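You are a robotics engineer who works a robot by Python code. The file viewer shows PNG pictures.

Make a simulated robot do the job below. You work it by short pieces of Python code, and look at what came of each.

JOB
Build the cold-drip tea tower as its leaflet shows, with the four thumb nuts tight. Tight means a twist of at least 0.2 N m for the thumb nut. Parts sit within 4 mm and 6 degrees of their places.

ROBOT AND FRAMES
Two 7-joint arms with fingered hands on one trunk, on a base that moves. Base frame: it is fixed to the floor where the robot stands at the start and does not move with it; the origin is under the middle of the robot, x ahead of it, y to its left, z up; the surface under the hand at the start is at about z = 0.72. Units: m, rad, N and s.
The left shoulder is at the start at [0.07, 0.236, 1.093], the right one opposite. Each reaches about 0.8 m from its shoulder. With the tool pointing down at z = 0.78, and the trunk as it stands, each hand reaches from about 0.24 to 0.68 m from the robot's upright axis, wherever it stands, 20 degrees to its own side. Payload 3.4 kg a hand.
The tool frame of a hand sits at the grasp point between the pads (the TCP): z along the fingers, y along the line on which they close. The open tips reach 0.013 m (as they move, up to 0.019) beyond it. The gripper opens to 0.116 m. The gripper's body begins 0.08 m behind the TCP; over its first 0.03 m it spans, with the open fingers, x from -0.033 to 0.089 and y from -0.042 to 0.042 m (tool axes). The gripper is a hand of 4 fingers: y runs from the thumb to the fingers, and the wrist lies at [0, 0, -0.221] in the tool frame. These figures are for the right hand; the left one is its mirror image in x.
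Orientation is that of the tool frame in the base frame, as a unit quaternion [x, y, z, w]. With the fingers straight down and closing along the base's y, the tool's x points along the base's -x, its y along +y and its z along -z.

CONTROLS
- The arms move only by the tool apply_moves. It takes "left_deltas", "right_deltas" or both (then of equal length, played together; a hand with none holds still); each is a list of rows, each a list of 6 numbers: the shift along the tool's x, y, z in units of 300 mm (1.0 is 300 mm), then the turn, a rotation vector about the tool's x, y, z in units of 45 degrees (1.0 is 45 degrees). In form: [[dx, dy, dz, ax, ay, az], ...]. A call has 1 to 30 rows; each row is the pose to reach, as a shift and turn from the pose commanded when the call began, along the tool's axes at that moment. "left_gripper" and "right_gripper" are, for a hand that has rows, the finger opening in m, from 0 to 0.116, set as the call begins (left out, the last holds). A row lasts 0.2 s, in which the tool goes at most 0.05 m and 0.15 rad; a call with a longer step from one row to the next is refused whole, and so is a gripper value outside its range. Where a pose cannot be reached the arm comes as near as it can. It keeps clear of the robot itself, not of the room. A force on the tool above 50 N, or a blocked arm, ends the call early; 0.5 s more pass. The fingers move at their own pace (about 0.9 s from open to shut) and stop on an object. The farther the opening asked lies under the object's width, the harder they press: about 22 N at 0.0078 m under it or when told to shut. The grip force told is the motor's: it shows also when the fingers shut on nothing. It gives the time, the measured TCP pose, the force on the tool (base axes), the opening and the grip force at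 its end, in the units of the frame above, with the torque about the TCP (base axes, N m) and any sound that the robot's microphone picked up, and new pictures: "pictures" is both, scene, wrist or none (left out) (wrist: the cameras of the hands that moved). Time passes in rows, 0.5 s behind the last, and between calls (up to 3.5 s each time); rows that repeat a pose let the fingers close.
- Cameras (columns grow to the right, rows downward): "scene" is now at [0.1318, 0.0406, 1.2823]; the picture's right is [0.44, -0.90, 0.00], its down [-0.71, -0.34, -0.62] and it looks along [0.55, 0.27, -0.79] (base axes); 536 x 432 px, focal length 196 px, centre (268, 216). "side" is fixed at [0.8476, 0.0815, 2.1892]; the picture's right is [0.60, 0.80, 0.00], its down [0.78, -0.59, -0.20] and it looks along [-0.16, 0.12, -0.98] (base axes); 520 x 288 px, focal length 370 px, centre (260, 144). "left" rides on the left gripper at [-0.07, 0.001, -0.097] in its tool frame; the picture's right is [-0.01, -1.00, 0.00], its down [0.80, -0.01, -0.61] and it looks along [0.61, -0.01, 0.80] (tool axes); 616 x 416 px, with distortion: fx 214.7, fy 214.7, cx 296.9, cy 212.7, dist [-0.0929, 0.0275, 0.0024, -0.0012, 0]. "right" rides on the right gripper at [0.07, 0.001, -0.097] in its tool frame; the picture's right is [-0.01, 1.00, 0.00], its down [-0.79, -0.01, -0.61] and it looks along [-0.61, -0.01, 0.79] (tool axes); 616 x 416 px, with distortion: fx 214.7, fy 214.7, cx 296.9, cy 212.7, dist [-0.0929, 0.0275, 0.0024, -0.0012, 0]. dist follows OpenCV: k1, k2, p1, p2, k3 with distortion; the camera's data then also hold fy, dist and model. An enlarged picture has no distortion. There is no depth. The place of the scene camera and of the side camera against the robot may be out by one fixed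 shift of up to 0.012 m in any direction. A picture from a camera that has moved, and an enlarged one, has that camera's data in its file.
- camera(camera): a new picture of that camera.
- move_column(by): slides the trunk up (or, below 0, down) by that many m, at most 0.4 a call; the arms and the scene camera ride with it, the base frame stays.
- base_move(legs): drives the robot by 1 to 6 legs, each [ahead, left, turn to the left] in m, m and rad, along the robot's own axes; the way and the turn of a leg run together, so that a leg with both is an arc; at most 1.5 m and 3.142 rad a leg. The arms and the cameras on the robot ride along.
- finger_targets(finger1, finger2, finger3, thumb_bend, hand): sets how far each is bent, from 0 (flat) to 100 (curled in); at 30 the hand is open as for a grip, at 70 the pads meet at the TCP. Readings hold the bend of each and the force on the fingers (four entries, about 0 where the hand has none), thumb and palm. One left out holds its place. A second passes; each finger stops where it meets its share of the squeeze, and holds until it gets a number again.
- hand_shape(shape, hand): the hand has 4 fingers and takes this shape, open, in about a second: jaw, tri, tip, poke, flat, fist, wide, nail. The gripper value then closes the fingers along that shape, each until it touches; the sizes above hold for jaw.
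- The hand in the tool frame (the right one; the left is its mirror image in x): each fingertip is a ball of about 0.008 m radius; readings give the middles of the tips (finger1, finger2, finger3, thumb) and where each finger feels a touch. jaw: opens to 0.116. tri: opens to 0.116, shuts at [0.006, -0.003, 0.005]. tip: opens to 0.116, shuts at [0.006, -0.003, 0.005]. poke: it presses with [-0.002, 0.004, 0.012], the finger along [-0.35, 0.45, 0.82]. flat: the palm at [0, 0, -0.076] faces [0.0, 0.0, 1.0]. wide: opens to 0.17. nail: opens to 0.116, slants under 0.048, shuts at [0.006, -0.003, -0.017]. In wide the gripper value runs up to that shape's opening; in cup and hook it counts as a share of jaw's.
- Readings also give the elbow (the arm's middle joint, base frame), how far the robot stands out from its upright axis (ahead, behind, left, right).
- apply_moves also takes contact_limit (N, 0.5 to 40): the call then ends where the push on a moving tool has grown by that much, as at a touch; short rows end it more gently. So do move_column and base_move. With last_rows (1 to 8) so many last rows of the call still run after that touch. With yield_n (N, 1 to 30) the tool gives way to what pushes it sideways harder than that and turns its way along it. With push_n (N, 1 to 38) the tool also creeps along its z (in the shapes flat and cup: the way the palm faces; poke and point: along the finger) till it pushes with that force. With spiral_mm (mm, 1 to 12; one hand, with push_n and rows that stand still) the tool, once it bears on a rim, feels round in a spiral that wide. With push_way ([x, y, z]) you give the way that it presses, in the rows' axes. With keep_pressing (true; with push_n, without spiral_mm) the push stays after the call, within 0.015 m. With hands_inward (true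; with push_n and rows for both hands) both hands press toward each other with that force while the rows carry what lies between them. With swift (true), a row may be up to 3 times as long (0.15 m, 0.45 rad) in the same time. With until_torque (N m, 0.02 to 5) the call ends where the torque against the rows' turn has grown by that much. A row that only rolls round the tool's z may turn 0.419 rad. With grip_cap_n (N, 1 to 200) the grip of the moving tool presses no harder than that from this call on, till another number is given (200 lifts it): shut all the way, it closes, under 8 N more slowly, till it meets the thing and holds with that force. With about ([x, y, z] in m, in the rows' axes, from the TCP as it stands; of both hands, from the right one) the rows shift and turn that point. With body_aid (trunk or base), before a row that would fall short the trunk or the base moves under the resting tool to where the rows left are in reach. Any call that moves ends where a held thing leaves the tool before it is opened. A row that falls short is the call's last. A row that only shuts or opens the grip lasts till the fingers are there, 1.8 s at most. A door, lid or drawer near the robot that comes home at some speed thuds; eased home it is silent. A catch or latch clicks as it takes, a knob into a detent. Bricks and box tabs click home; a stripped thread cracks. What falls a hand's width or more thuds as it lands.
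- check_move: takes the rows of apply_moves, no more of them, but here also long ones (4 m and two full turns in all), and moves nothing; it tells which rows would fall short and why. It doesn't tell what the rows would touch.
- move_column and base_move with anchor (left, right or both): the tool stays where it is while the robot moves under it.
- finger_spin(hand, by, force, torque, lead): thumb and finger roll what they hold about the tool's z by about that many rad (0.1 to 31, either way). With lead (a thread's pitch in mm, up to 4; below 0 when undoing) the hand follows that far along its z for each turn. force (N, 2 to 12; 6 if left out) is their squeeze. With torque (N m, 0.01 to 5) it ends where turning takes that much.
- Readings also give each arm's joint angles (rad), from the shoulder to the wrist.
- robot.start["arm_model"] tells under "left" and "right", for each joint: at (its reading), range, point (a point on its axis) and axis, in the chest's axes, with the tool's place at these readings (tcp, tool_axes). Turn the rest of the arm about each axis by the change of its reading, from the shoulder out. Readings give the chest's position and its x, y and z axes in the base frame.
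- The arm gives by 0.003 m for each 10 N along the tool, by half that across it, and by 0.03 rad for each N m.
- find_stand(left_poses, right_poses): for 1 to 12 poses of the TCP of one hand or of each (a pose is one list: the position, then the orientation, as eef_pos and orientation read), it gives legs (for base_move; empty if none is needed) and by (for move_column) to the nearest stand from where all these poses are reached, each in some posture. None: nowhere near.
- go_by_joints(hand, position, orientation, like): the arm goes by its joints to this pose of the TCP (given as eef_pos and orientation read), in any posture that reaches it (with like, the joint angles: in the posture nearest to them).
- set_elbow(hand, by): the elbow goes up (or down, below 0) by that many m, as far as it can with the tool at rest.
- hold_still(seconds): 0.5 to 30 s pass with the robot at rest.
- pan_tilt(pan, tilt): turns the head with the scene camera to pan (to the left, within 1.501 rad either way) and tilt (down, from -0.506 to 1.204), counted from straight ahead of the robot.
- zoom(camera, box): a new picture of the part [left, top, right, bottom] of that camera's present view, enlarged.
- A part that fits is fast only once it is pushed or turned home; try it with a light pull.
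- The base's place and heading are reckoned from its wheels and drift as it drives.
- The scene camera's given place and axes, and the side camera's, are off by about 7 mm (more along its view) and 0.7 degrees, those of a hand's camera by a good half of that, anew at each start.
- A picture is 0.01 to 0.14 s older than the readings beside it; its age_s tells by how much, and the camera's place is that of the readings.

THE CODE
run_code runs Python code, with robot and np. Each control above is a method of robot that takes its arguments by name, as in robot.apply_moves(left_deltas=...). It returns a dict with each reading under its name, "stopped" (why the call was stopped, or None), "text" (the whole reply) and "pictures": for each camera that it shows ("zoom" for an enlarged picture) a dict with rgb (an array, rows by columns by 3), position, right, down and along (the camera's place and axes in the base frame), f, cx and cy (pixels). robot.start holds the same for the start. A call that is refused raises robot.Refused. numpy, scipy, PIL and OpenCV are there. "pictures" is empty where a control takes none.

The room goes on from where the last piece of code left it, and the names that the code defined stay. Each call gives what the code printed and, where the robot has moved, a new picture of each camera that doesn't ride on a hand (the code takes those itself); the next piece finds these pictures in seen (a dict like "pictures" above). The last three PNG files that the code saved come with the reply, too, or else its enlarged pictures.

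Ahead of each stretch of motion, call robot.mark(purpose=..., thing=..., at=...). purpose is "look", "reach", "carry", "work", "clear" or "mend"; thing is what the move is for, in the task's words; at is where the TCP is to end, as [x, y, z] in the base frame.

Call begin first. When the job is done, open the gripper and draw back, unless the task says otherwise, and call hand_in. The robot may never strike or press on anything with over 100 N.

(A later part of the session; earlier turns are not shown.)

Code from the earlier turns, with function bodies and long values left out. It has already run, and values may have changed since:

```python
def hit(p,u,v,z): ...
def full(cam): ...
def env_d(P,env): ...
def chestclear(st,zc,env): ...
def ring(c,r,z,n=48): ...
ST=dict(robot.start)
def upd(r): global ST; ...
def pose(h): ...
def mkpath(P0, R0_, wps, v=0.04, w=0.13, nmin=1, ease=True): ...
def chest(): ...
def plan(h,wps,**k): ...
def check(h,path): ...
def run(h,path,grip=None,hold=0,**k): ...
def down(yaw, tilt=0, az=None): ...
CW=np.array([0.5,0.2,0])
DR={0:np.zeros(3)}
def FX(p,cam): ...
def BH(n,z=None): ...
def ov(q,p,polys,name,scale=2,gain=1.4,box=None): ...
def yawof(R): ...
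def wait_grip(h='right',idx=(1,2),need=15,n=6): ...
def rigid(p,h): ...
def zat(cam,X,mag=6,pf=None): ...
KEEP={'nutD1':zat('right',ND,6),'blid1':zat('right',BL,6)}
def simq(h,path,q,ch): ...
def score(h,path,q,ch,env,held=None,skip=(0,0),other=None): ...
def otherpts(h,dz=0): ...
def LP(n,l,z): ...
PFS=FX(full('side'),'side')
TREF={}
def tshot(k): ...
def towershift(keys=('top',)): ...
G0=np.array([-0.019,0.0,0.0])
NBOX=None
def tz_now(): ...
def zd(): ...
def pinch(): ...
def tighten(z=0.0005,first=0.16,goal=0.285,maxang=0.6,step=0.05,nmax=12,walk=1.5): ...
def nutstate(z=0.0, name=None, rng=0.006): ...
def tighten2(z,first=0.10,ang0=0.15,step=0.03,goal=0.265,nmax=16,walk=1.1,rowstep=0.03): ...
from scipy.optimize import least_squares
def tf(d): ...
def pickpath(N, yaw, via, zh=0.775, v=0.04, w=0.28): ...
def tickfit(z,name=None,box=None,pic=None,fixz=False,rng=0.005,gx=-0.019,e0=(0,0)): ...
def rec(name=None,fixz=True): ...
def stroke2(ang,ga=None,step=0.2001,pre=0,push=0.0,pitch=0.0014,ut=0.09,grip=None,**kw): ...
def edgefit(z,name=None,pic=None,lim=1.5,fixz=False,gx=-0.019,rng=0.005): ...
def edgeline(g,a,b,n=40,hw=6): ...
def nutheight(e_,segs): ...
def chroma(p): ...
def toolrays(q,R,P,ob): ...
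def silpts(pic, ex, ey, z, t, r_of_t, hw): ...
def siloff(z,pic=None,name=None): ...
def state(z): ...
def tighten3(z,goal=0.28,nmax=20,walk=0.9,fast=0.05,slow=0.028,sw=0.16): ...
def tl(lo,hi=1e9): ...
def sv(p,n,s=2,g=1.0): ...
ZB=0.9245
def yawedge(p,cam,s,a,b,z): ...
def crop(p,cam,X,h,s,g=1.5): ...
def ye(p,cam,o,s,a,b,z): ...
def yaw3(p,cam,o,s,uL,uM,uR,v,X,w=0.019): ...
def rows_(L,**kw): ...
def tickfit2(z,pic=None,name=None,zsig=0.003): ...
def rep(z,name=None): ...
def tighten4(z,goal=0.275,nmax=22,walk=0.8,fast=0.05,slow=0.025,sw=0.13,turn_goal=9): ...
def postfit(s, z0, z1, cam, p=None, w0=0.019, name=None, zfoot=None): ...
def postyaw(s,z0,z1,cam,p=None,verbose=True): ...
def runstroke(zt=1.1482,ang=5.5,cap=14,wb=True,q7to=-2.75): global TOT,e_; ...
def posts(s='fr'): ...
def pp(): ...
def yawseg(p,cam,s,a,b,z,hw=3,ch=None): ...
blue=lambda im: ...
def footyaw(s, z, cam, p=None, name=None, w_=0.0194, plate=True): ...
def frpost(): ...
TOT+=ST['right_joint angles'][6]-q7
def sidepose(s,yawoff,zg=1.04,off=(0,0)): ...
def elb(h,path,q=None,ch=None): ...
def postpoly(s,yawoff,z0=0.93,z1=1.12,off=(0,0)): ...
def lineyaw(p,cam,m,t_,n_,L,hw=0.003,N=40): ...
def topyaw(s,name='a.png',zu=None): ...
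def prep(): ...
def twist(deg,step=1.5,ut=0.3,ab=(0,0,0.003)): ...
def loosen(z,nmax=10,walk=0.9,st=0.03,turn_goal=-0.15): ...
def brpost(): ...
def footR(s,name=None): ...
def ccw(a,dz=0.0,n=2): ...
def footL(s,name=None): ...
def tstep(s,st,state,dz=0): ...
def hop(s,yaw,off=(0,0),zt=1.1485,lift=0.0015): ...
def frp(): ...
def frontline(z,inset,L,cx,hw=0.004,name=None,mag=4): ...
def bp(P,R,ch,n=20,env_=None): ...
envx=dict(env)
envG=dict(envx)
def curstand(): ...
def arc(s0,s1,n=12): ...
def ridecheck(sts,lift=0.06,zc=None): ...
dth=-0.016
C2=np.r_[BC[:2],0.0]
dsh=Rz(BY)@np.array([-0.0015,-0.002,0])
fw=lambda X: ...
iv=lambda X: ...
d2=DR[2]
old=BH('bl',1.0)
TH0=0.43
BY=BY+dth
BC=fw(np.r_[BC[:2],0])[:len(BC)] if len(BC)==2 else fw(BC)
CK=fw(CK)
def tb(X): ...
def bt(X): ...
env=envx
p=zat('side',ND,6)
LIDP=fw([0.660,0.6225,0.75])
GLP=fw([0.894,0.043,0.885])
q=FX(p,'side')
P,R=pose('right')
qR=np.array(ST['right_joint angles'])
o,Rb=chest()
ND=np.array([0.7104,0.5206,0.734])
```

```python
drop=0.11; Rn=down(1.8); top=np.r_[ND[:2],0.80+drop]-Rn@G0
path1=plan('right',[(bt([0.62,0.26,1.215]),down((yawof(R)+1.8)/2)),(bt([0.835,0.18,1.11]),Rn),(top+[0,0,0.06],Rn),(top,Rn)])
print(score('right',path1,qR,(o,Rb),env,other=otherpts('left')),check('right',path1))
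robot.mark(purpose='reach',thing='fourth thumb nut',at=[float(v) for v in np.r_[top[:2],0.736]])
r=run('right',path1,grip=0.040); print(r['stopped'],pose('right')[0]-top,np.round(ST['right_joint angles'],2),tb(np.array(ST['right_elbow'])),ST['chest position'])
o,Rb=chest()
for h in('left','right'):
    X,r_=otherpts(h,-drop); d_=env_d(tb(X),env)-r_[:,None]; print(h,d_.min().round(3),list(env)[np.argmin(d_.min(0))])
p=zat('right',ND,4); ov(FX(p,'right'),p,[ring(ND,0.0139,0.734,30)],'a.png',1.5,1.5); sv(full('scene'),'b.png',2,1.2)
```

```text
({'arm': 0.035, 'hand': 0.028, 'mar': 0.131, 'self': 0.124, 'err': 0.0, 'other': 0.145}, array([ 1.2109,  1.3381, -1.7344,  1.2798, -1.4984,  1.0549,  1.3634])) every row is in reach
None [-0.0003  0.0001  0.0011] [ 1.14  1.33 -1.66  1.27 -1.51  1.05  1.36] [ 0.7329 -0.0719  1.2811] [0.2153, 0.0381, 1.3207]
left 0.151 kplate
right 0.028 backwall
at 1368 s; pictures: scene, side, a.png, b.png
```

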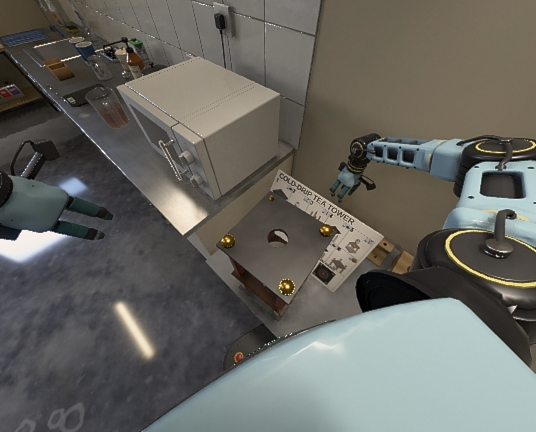

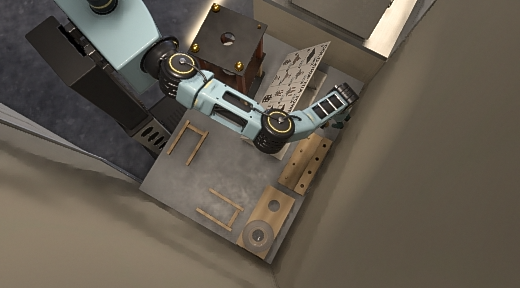

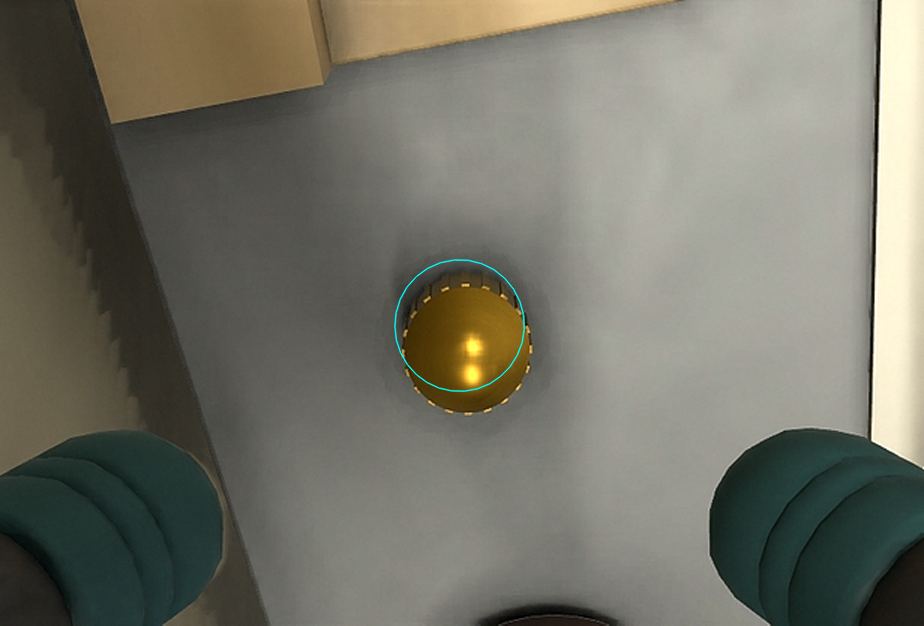

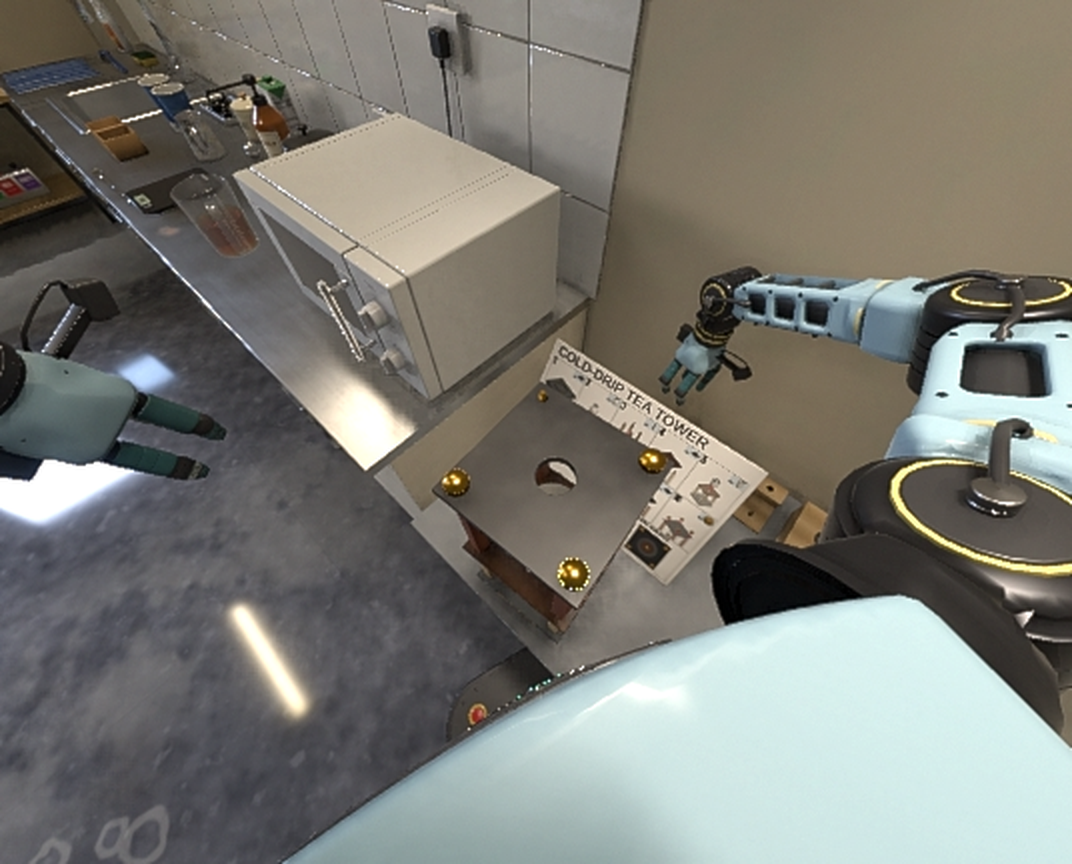

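```python
q=FX(p,'right'); N1=hit(q,467/1.5,349/1.5,0.734); print(N1,N1-ND)
r=upd(robot.move_column(by=-drop)); print(r['stopped'],pose('right')[0],ST['chest position'],tb(np.array(ST['right_elbow'])))
p=zat('right',N1,5); ov(FX(p,'right'),p,[ring(N1,0.0139,0.734,30)],'a.png',1.5,1.5); print(towershift(('top','base'))); sv(full('scene'),'b.png',2,1.2)
```

```text
[0.7078 0.5247 0.734 ] [-0.0026  0.0041  0.    ]
None [0.715  0.5018 0.7999] [0.2149, 0.0371, 1.2147] [ 0.731  -0.0717  1.1786]
{'ctr': [0.1, 3.9]}
at 1370 s; pictures: scene, side, a.png, b.png
```

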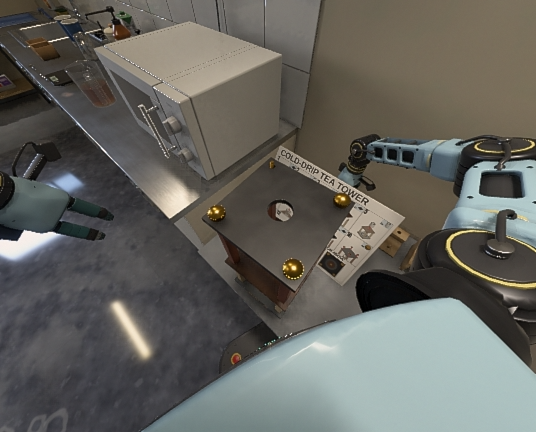

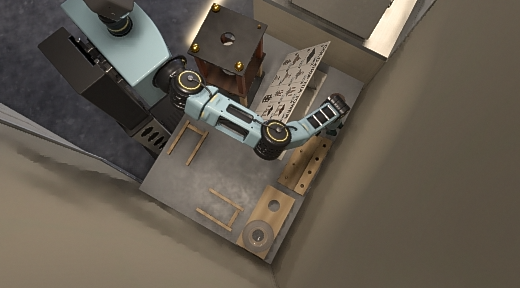

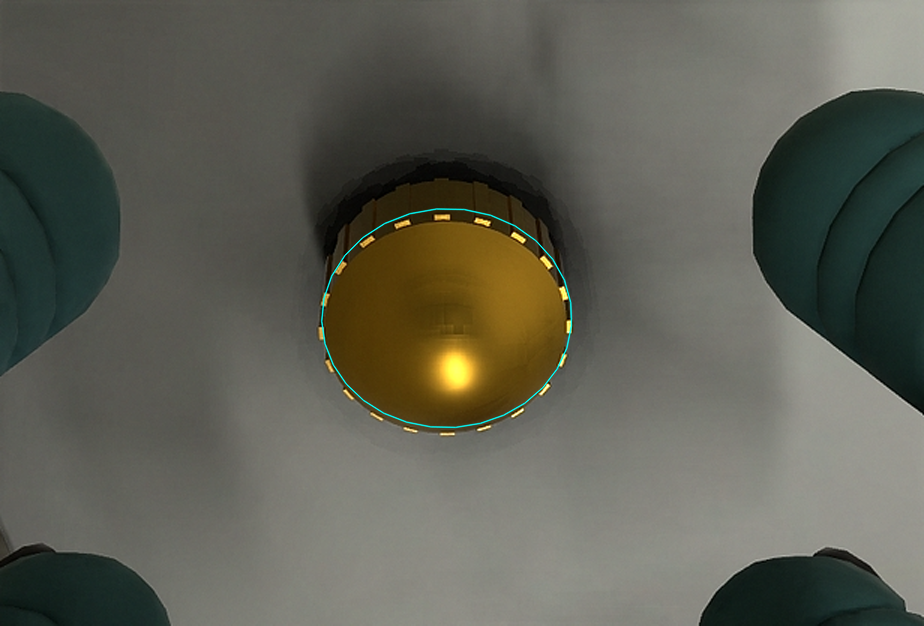

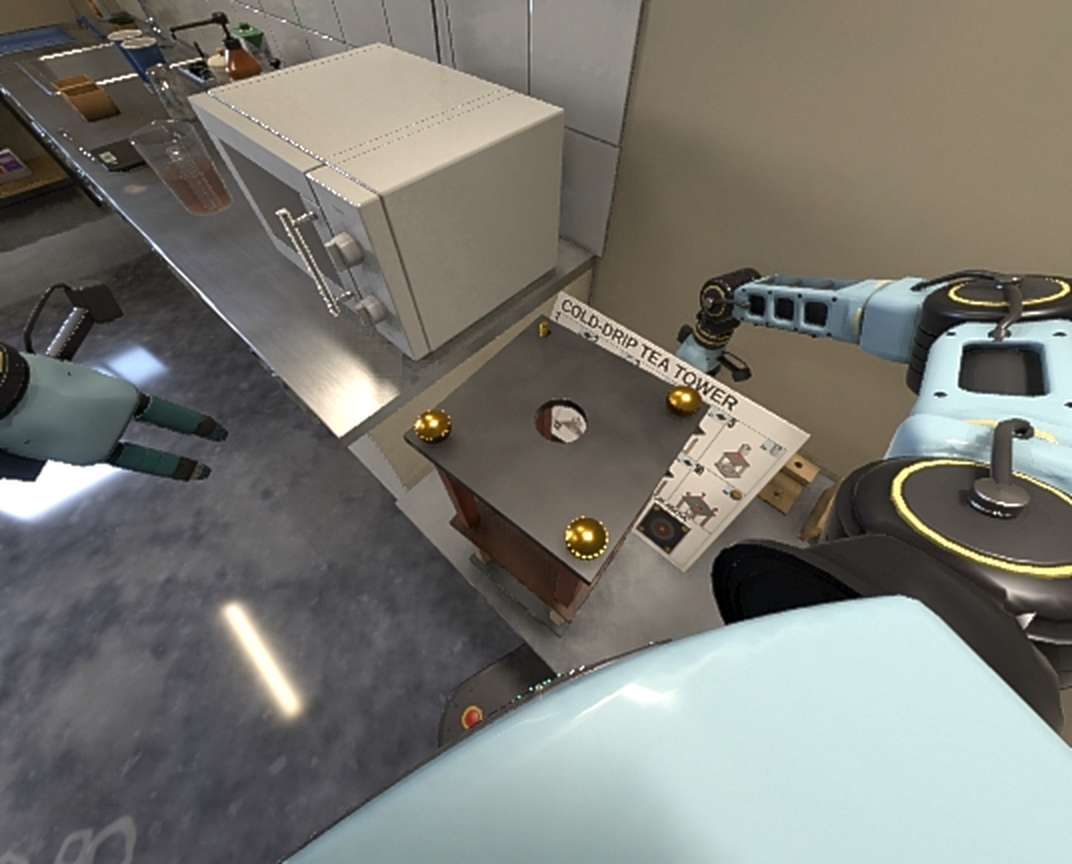

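```python
print({k:(v['cx'],v['cy'],v['f'],np.round(v['along'],4)) for k,v in TREF.items()}); p1=tshot('top'); print(p1['cx'],p1['cy'],p1['f'],np.round(p1['along'],4))
sv(robot.zoom(camera='side',box=[150,20,270,87])['pictures']['zoom'],'a.png',2,1.5); sv(robot.zoom(camera='scene',box=[260,210,420,339])['pictures']['zoom'],'b.png',1.6,1.5)
```

```text
{'top': (367.1, 738.4, 2216.5, array([-0.1586,  0.1205, -0.98  ])), 'base': (354.2, 373.2, 2217.3, array([-0.1586,  0.1205, -0.98  ]))}
371.9 734.8 2216.5 [-0.1586  0.1205 -0.98  ]
at 1370 s; pictures: a.png, b.png
```

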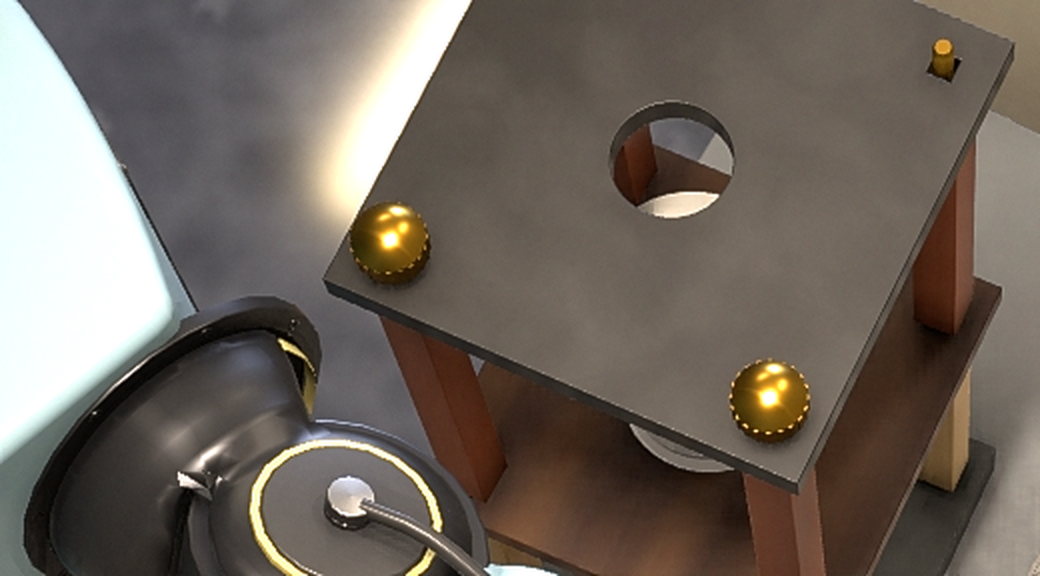

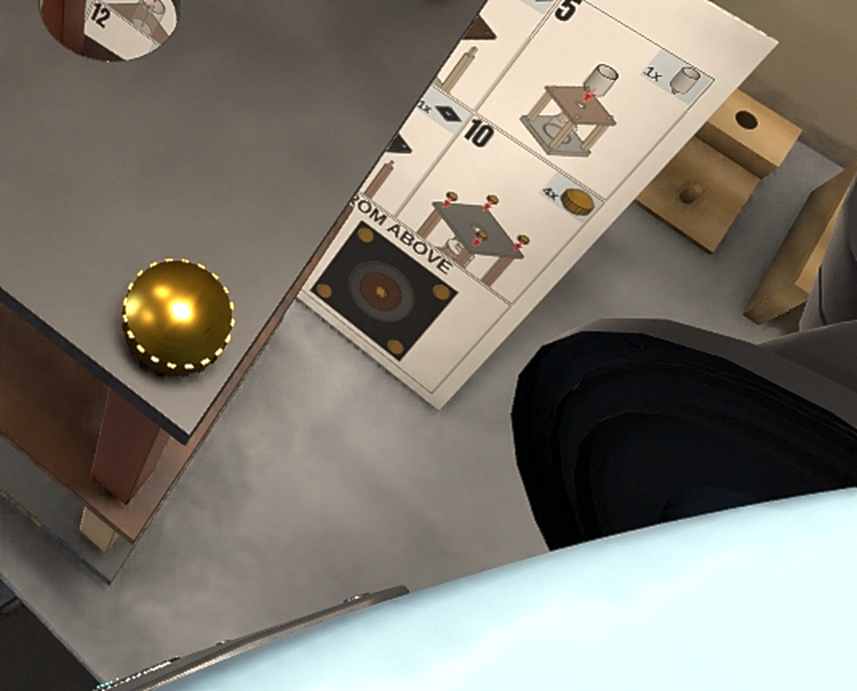

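```python
def tshot(k): 
    X={'top':np.r_[BC[:2],1.1295]+Rz(BY)@[0.05,0,0],'base':BH('br',0.748)}[k]; return zat('side',iv(X),6,PFS)
print(towershift(('top','base')))
P,R=pose('right'); q=FX(p,'right'); pts=[(441,217),(402,224),(367,241),(324,299),(321,333),(348,394),(410,430),(447,434),(484,428),(544,389),(569,326),(564,293),(518,237)]
X=np.array([hit(q,a/1.5,b/1.5,0.734) for a,b in pts]); f_=least_squares(lambda v:np.hypot(X[:,0]-v[0],X[:,1]-v[1])-v[2],[N1[0],N1[1],0.014]); print(f_.x); N2=np.r_[f_.x[:2],0.734]
Xt=(X-N2)@R; pt0=np.angle(np.mean(np.exp(20j*np.arctan2(Xt[:,1],Xt[:,0]))))/20; print('pt',pt0)
yawN=yawof(R)+((0.25-pt0+np.pi/20)%(np.pi/10)-np.pi/20); Rn=down(yawN); Pn=np.r_[N2[:2],0.7368]-Rn@(G0+[0.0007,0,0])
r=run('right',[(Pn+[0,0,0.04],Rn),(Pn+[0,0,0.02],Rn),(Pn+[0,0,0.007],Rn),(Pn+[0,0,0.001],Rn),(Pn,Rn)]); print(r['stopped']); d=rep(0.0028,name='a.png')
```

```text
{'ctr': [0.2, 0.4]}
[0.7078 0.5256 0.0139]
pt -0.02808055134524094
None
t 1371.7 z 0.7367 q7 1.319 Ftool [ 0.4  0.3 -0.2] tz -0.003 grip 0.0 ff [0.0, 0.0] touch [] tips [[-0.0189, 0.0295, 0.0039], [-0.0191, -0.0283, 0.0053]] {'e': array([1.08, 0.5 ]), 'z': 0.00292, 'n': 14, 'rms': 0.33, 'ph': 0.056, 'pt': -0.066}
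at 1372 s; pictures: scene, side, a.png
```

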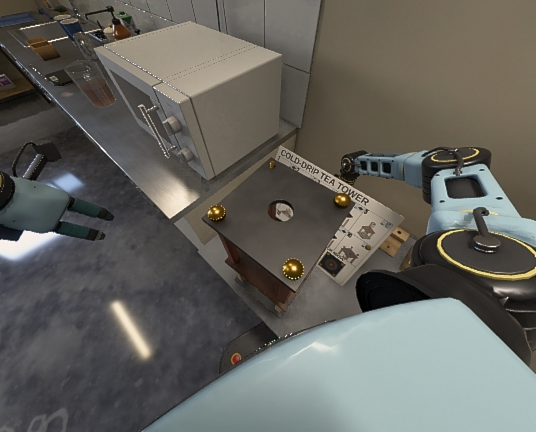

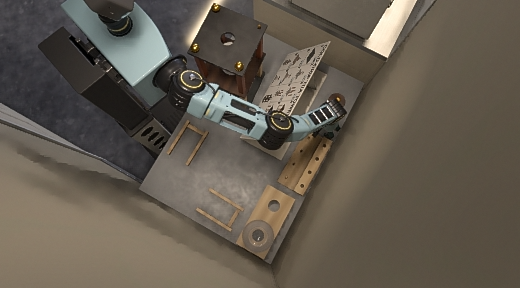

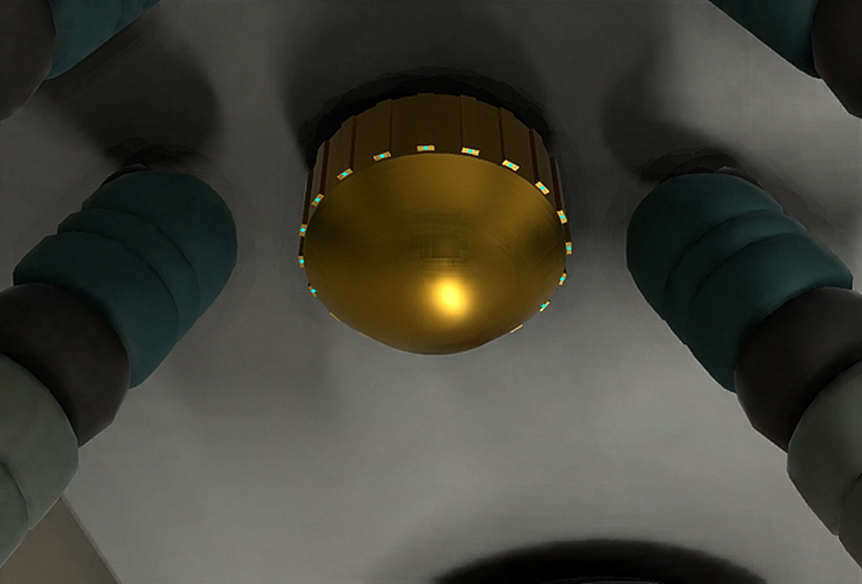

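```python
rows_([(0.0003,0.0003,0.0010,0)],right_gripper=0.0,grip_cap_n=14); wait_grip(need=10,n=3); d=rep(0.0016,name='a.png')
```

```text
t 1374.5 z 0.7356 q7 1.325 Ftool [-0.   0.4  0.5] tz -0.005 grip 14.0 ff [12.6, 12.6] touch [[-0.018, 0.0131, 0.0045], [-0.0186, -0.0129, 0.0032]] tips [[-0.0187, 0.0179, 0.0039], [-0.0194, -0.0184, 0.0043]] {'e': array([0.93, 0.09]), 'z': 0.00101, 'n': 10, 'rms': 0.6, 'ph': 0.015, 'pt': -0.106}
at 1375 s; pictures: scene, side, a.png
```

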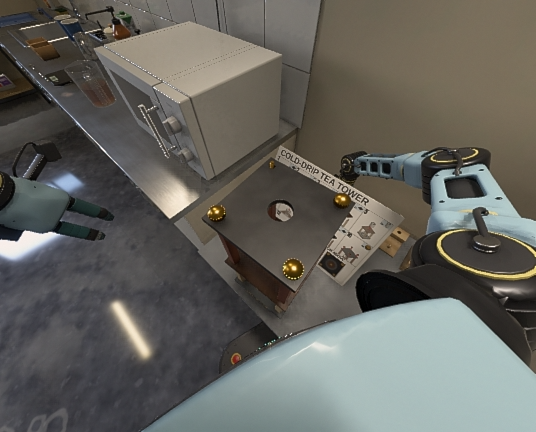

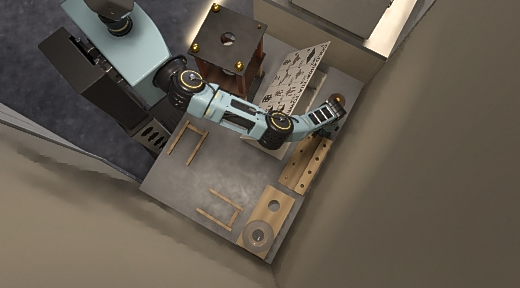

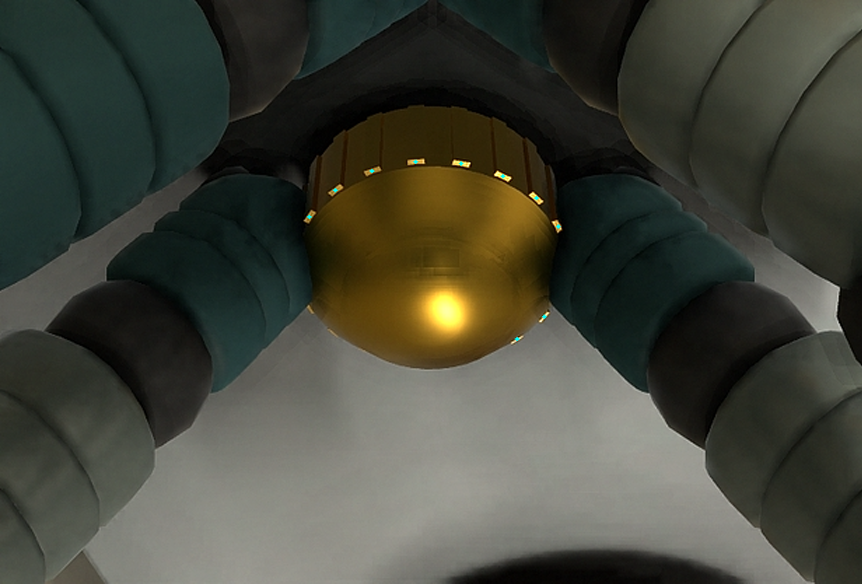

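```python
P,R=pose('right'); robot.mark(purpose='carry',thing='fourth thumb nut',at=[float(v) for v in BH('bl',1.152)])
run('right',[(P+[0,0,0.006],R),(P+[0,0,0.022],R),(P+[0,0,0.04],R)]); r=upd(robot.move_column(by=0.10)); print(r['stopped'],ST['chest position'],pose('right')[0]); d=rep(0.001,name='a.png')
P,R=pose('right'); y0=yawof(R); q0=np.array(ST['right_joint angles']); ga=G0+[0.0008,0,0]; Ht=BH('bl')+[0.001,-0.001,0]; a=tb(P+R@ga)
def mk(dy):
    f=lambda t:down(y0+dy*t); wp=lambda X,t:(np.asarray(X)-f(t)@ga,f(t))
    w1=[wp(bt([a[0]-0.03,a[1],1.0]),0.04),wp(bt([0.77,0.20,1.10]),0.2),wp(bt([0.68,0.22,1.17]),0.48),wp(bt([0.58,0.235,1.19]),0.78),wp(np.r_[Ht[:2],1.185],1),wp(np.r_[Ht[:2],1.168],1)]
    return mkpath(P,R,w1,v=0.04,w=0.26)
dy=5.4
for i in range(2): qe=simq('right',mk(dy),q0,chest())[-1][0]; dy+=qe[6]+2.80
pth=mk(dy); print(dy,len(pth),score('right',pth,q0,chest(),env,skip=(0,3),other=otherpts('left')),check('right',pth)); elb('right',pth[::3])
```

```text
None [0.2144, 0.0379, 1.3101] [0.7118 0.5085 0.8749]
t 1379.0 z 0.8749 q7 1.382 Ftool [-0.1  0.5 -0.2] tz -0.025 grip 14.1 ff [12.6, 12.6] touch [[-0.0189, 0.0118, 0.0034], [-0.0182, -0.0127, 0.004]] tips [[-0.0187, 0.0179, 0.0039], [-0.0194, -0.0184, 0.0043]] {'e': array([1.  , 0.08]), 'z': 0.00091, 'n': 10, 'rms': 0.37, 'ph': 0.01, 'pt': -0.111} 
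5.487502957399561 26 ({'arm': 0.037, 'hand': 0.031, 'mar': 0.17, 'self': 0.152, 'err': 0.0, 'other': 0.22}, array([ 1.5575,  1.0204, -1.2776,  2.2193, -1.4032,  1.7987, -2.8   ])) every row is in reach
[0.857 0.173 0.898] [ 1.17  1.31 -1.69  1.25 -1.51  1.06  1.37] E [ 0.73 -0.06  1.27] clr 0.037 backwall
[0.831 0.174 1.01 ] [ 1.36  1.5  -1.59  1.58 -1.59  1.34  1.26] E [ 0.73 -0.11  1.3 ] clr 0.064 backwall
[0.787 0.187 1.096] [ 1.49  1.53 -1.47  1.76 -1.57  1.6   0.66] E [ 0.73 -0.11  1.31] clr 0.108 backwall
[0.743 0.208 1.141] [ 1.57  1.45 -1.41  1.84 -1.53  1.73  0.06] E [ 0.73 -0.09  1.31] clr 0.142 nuts
[0.697 0.231 1.168] [ 1.61  1.34 -1.37  1.88 -1.49  1.8  -0.54] E [ 0.74 -0.06  1.32] clr 0.142 nuts
[0.64  0.246 1.182] [ 1.63  1.23 -1.34  1.96 -1.44  1.83 -1.1 ] E [ 0.73 -0.03  1.32] clr 0.142 nuts
[0.579 0.247 1.19 ] [ 1.63  1.13 -1.31  2.05 -1.4   1.84 -1.64] E [ 0.73 -0.01  1.33] clr 0.142 nuts
[0.532 0.238 1.189] [ 1.62  1.05 -1.28  2.14 -1.37  1.83 -2.22] E [0.72 0.02 1.33] clr 0.142 nuts
[0.508 0.23  1.182] [ 1.59  1.01 -1.26  2.2  -1.37  1.82 -2.8 ] E [0.72 0.03 1.32] clr 0.138 nuts
at 1381 s; pictures: scene, side, a.png
```

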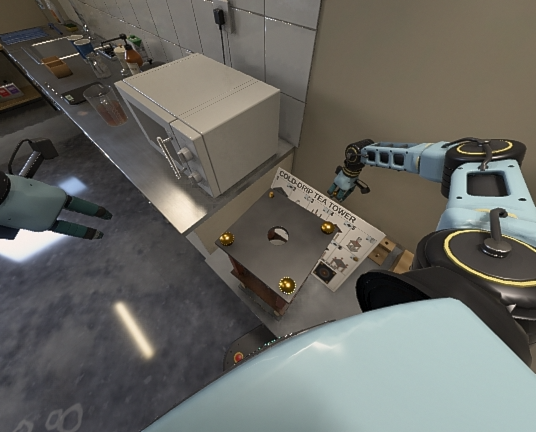

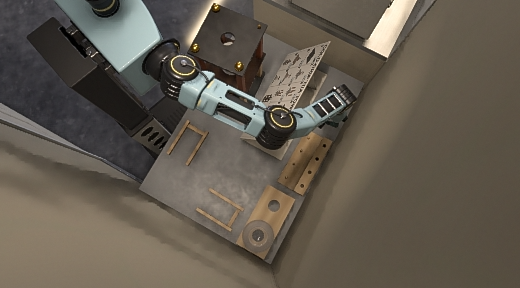

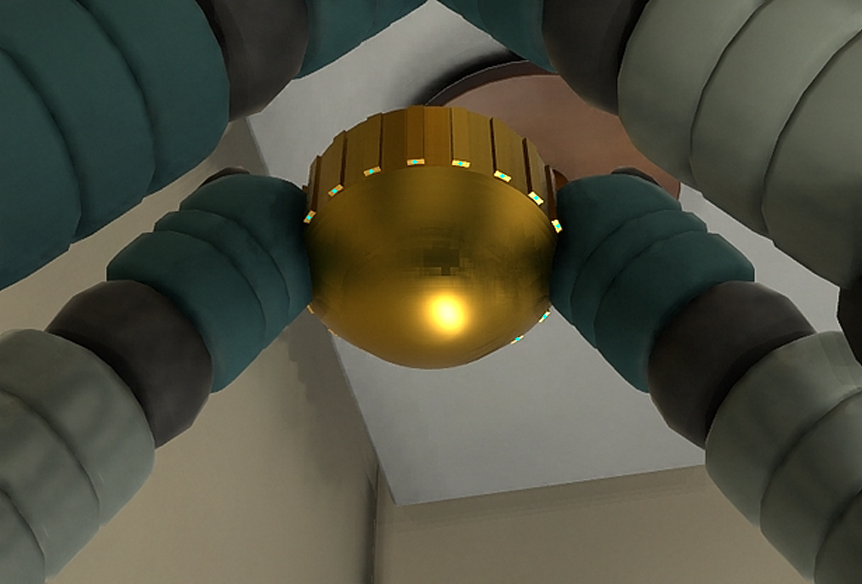

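```python
r=run('right',pth+[pth[-1]],swift=True); P,R=pose('right'); print(r['stopped'],P-pth[-1][0],np.round(ST['right_joint angles'],2),yawof(R),ST['right_finger forces'])
p=rigid(robot.zoom(camera='right',box=NBOX)['pictures']['zoom'],'right'); q=FX(p,'right'); KEEP['blstud']=(P,R,p)
sq=np.array([LP('bl',(a*0.005,b*0.005),1.132) for a,b in((1,1),(1,-1),(-1,-1),(-1,1),(1,1))]); ov(q,p,[sq],'a.png',2,1.8); print(siloff(0.0009),tf(tickfit2(0.0009)))
p2=zat('scene',BH('bl',1.15),6); KEEP['blstud2']=p2; ov(FX(p2,'scene'),p2,[sq,ring(P+R@ga,0.0139,P[2]-0.001,30)],'b.png',2,1.5)
```

```text
None [-0.0016 -0.0011 -0.001 ] [ 1.43  1.01 -1.19  2.24 -1.47  1.82 -2.78] 0.9648531421962961 [0.0, 12.5, 12.5, 0.1, 0.0, 0.0]
(array([ 1.15, -0.01]), 0.19) {'e': array([0.86, 0.03]), 'z': 0.0009, 'n': 8, 'rms': 2, 'ph': 0.173, 'pt': -0.119}
at 1393 s; pictures: scene, side, a.png, b.png
```

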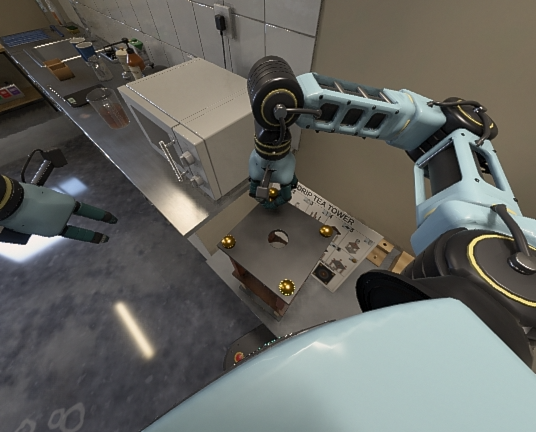

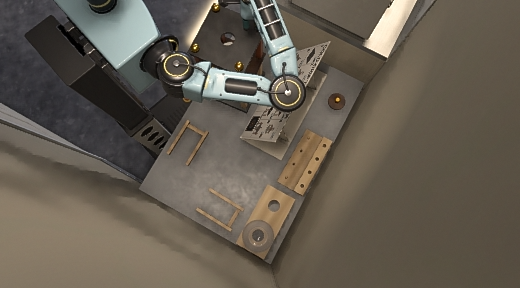

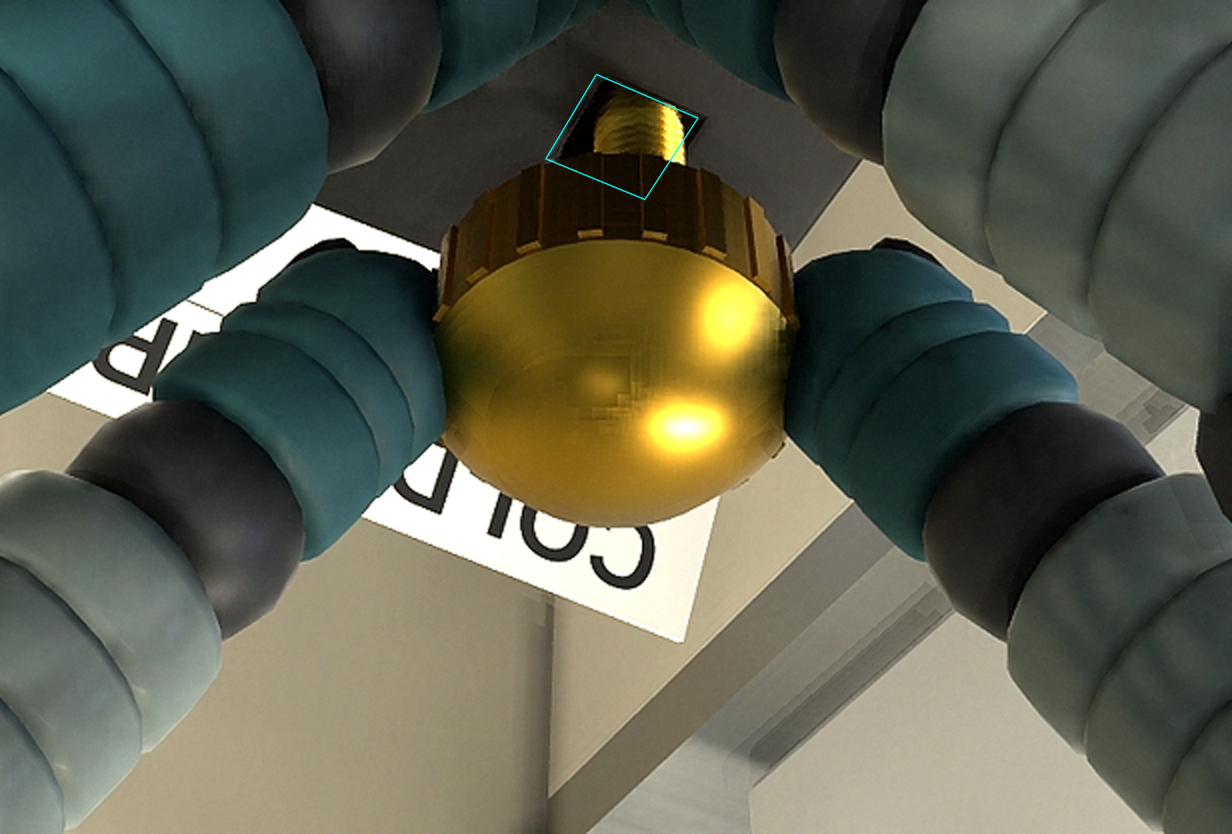

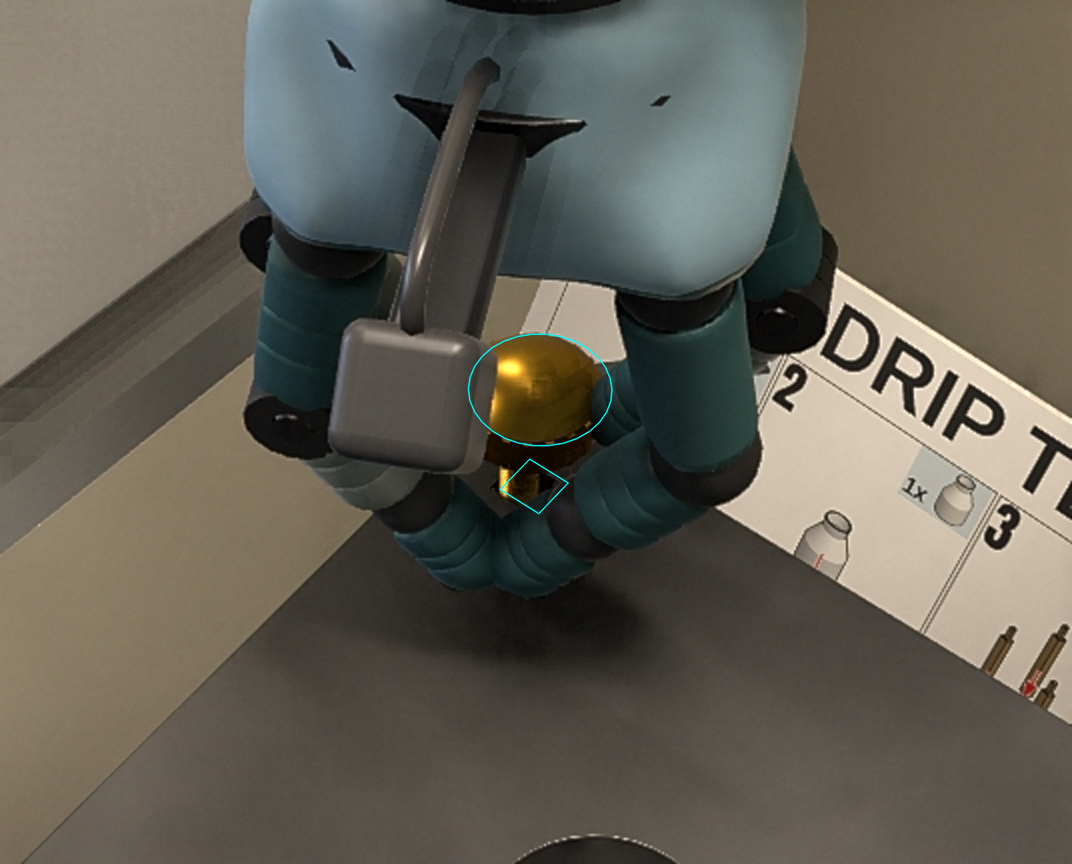

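```python
A_,B_,C_=[hit(q,a/2,b/2,1.132) for a,b in((603,77),(706,117),(557,157))]; hc=(B_+C_)/2; print(np.linalg.norm(A_-B_),np.linalg.norm(A_-C_),R.T@(hc-P))
sl=(R.T@(hit(q,594/2,137/2,1.132)-P))[1]; sr=(R.T@(hit(q,686/2,137/2,1.132)-P))[1]; print(sl,sr)
st_=R.T@(hc-P); st_[1]=(sl+sr)/2; st_[0]+=0.0005; off_=st_[:2]-[-0.019+0.001,0.0]; print('stud minus nut (tool mm)',off_*1000)
```

```text
0.009948239946466335 0.009393995087927357 [-0.0199  0.0015  0.0351]
-0.0017344857421350095 0.0064144846700328155
stud minus nut (tool mm) [-1.4381  2.34  ]
at 1393 s; pictures: none, as the robot has not moved
```

```python
ox,oy=off_
rows_([(ox,oy,0.002,0),(ox,oy,0.005,0),(ox,oy,0.008,0),(ox,oy,0.011,0),(ox,oy,0.0135,0),(ox,oy,0.0155,0),(ox,oy,0.017,0),(ox,oy,0.0185,0)],contact_limit=2.5)
P,R=pose('right'); print(ST['stopped'],P,(R.T@ST['right_wrist_force']).round(1),siloff(0.0009,name='a.png'),ST.get('sound'),towershift(('top',)))
```

```text
stopped in row 8 (right hand): the force on the tool changed by as much as was asked; the commanded pose now lies on the row's line, as far along as the tool got [0.3652 0.4185 1.151 ] [-0.4 -0.1 -0.5] (array([ 0.82, -0.05]), 0.19) None {'ctr': [0.2, 0.4]}
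at 1399 s; pictures: scene, side, a.png
```

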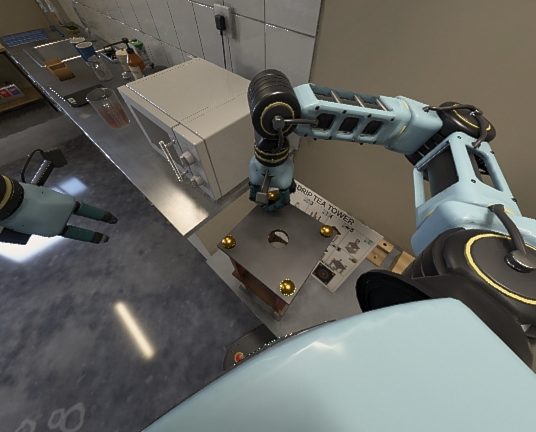

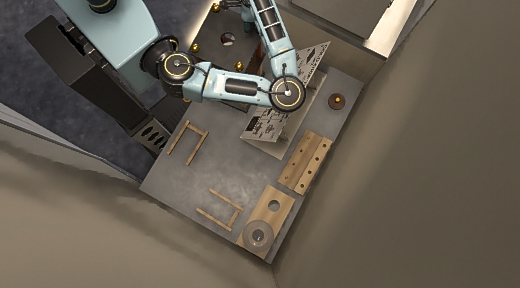

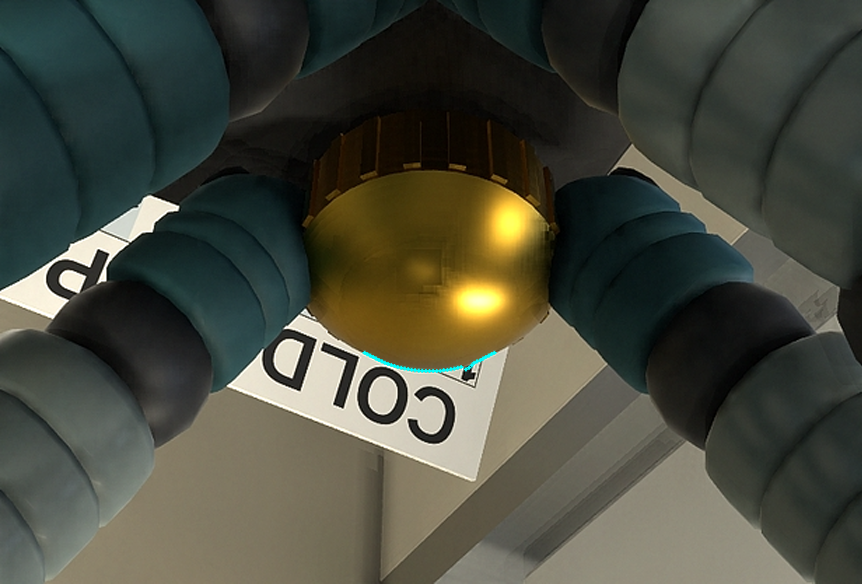

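```python
robot.mark(purpose='work',thing='back-left thumb nut, screw down',at=[float(v) for v in pose('right')[0]-[0,0,0.004]])
def blpost():
    out=[]
    for z,cam in ((ZB,'side'),(ZB,'right')):
        try: out.append(footyaw('bl',z,cam))
        except Exception: out.append(None)
    return out
print(blpost())
rows_([(0,0,0.001,0),(0,0,0.0024,0)],right_gripper=0.0,grip_cap_n=200); P,R=pose('right'); print(P,(R.T@ST['right_wrist_force']).round(1),ST['right_finger forces'],siloff(0.0003,name='a.png'))
```

```text
[[(0.4, 0.049), (-0.8, 0.078)], [(-0.5, 0.253), (1.6, 0.366)]]
[0.3661 0.4184 1.1498] [-0.8  0.2 -4. ] [0.0, 19.7, 18.9, 0.0, 0.0, 0.1] (array([0.75, 0.03]), 0.17)
at 1405 s; pictures: scene, side, a.png
```

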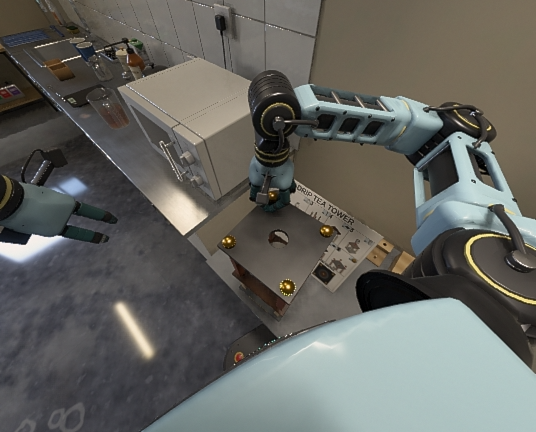

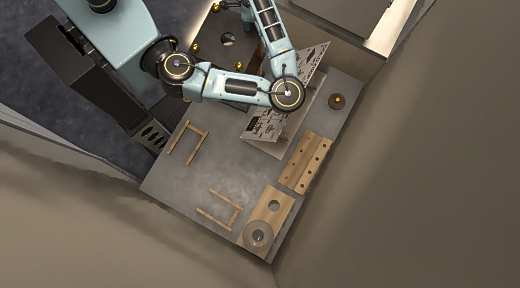

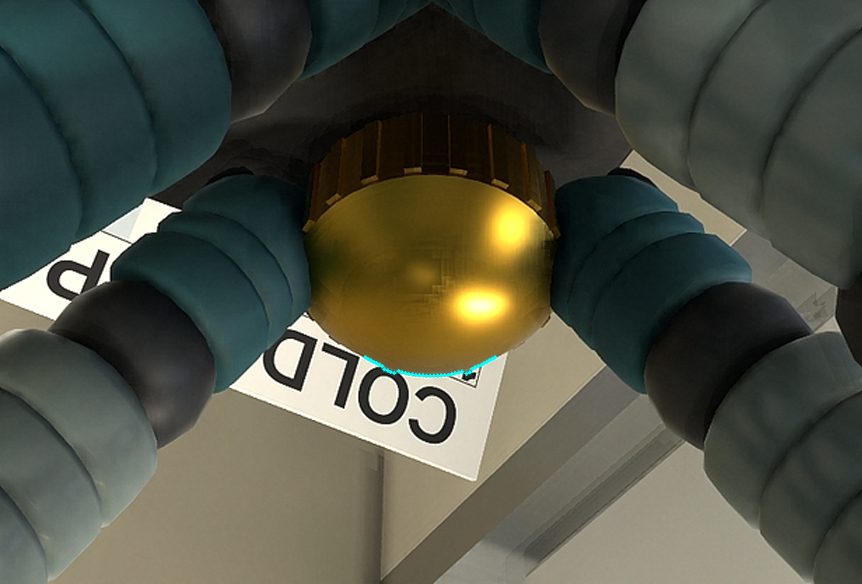

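```python
def pstroke(ang,push=0.0,step=0.2,pitch=0.0011,ut=0.09):
    global TOT
    q7=ST['right_joint angles'][6]; ang=min(ang,2.84-q7); n=int(np.ceil(ang/step)); sp=np.ones(n+1); sp[0]=sp[-1]=0.5; t=np.cumsum(sp)/sp.sum()
    L=([(0,0,push,0)] if push else [])+[(0,0,push+pitch*ang*k/(2*np.pi),ang*k) for k in t]
    rows_(L,until_torque=ut,swift=True); P,R=pose('right'); TOT+=ST['right_joint angles'][6]-q7
    print('t %.1f q7 %.2f yaw %.3f TOT %.2f z %.4f tz %.3f'%(ST['clock'],ST['right_joint angles'][6],yawof(R),TOT,P[2],tz_now()),'F',(R.T@ST['right_wrist_force']).round(1),ST['right_finger forces'][1:3],'sil',siloff(0.0003,name='a.png')[0],ST['stopped'] or '',ST.get('sound',''))
TOT=0; pstroke(1.2,push=0.0012); print(blpost(),towershift(('top',)))
```

```text
t 1409.4 q7 -1.62 yaw -0.229 TOT 1.17 z 1.1514 tz 0.003 F [-0.4  1.9 -6.2] [20.9, 19.8] sil [0.04 0.09]  
[[(1.3, 0.07), (-0.2, 0.099)], [(0.1, 0.011), (-0.0, 0.011)]] {'ctr': [0.5, -0.3]}
at 1415 s; pictures: scene, side, a.png
```

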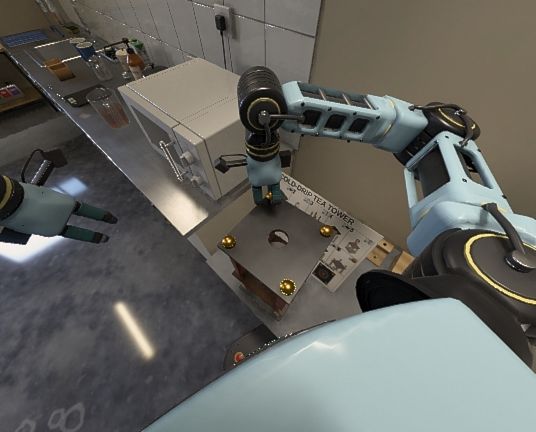

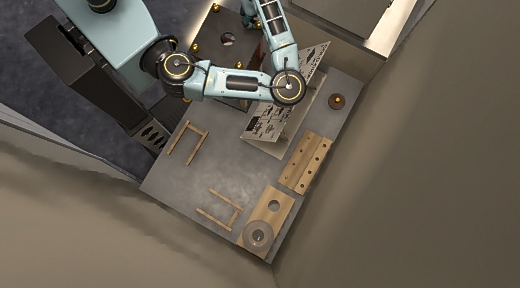

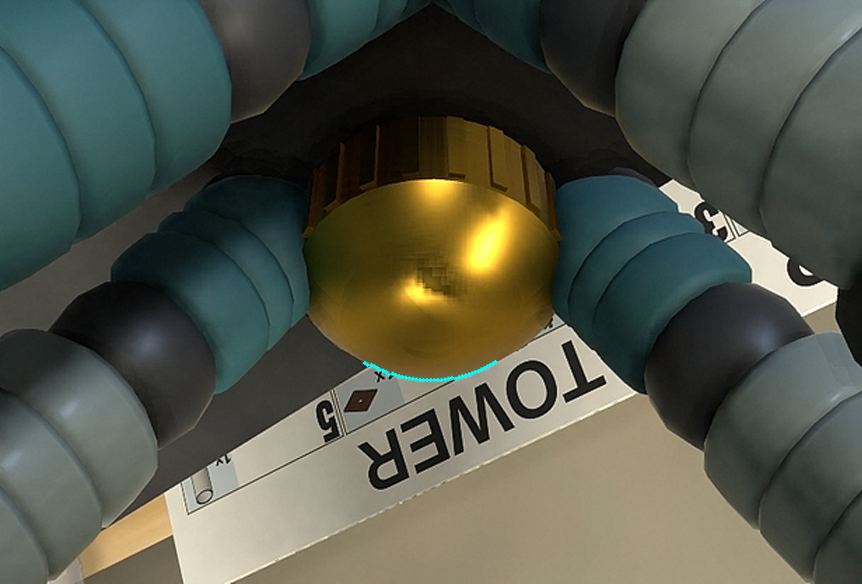

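```python
pstroke(4.45,pitch=0.0009); d=rep(-0.0003,name='b.png'); print(blpost(),towershift(('top',)))
```

```text
t 1422.7 q7 2.83 yaw 1.599 TOT 5.62 z 1.1502 tz 0.066 F [ 0.4 -0.6 -3.9] [20.9, 20.3] sil [-0.62  0.06]  
t 1422.7 z 1.1502 q7 2.831 Ftool [ 0.4 -0.6 -3.9] tz 0.066 grip 21.9 ff [20.9, 20.3] touch [[-0.0193, 0.0135, 0.0042], [-0.0194, -0.0133, 0.004]] tips [[-0.0187, 0.0179, 0.0039], [-0.0194, -0.0184, 0.0043]] {'e': array([0.45, 0.03]), 'z': -0.00081, 'n': 11, 'rms': 0.2, 'ph': 0.135, 'pt': -0.15} 
[[(-1.5, 0.042), (1.1, 0.155)], [(-9.5, 0.259), (-6.6, 0.382)]] {'ctr': [0.5, 0.4]}
at 1430 s; pictures: scene, side, a.png, b.png
```

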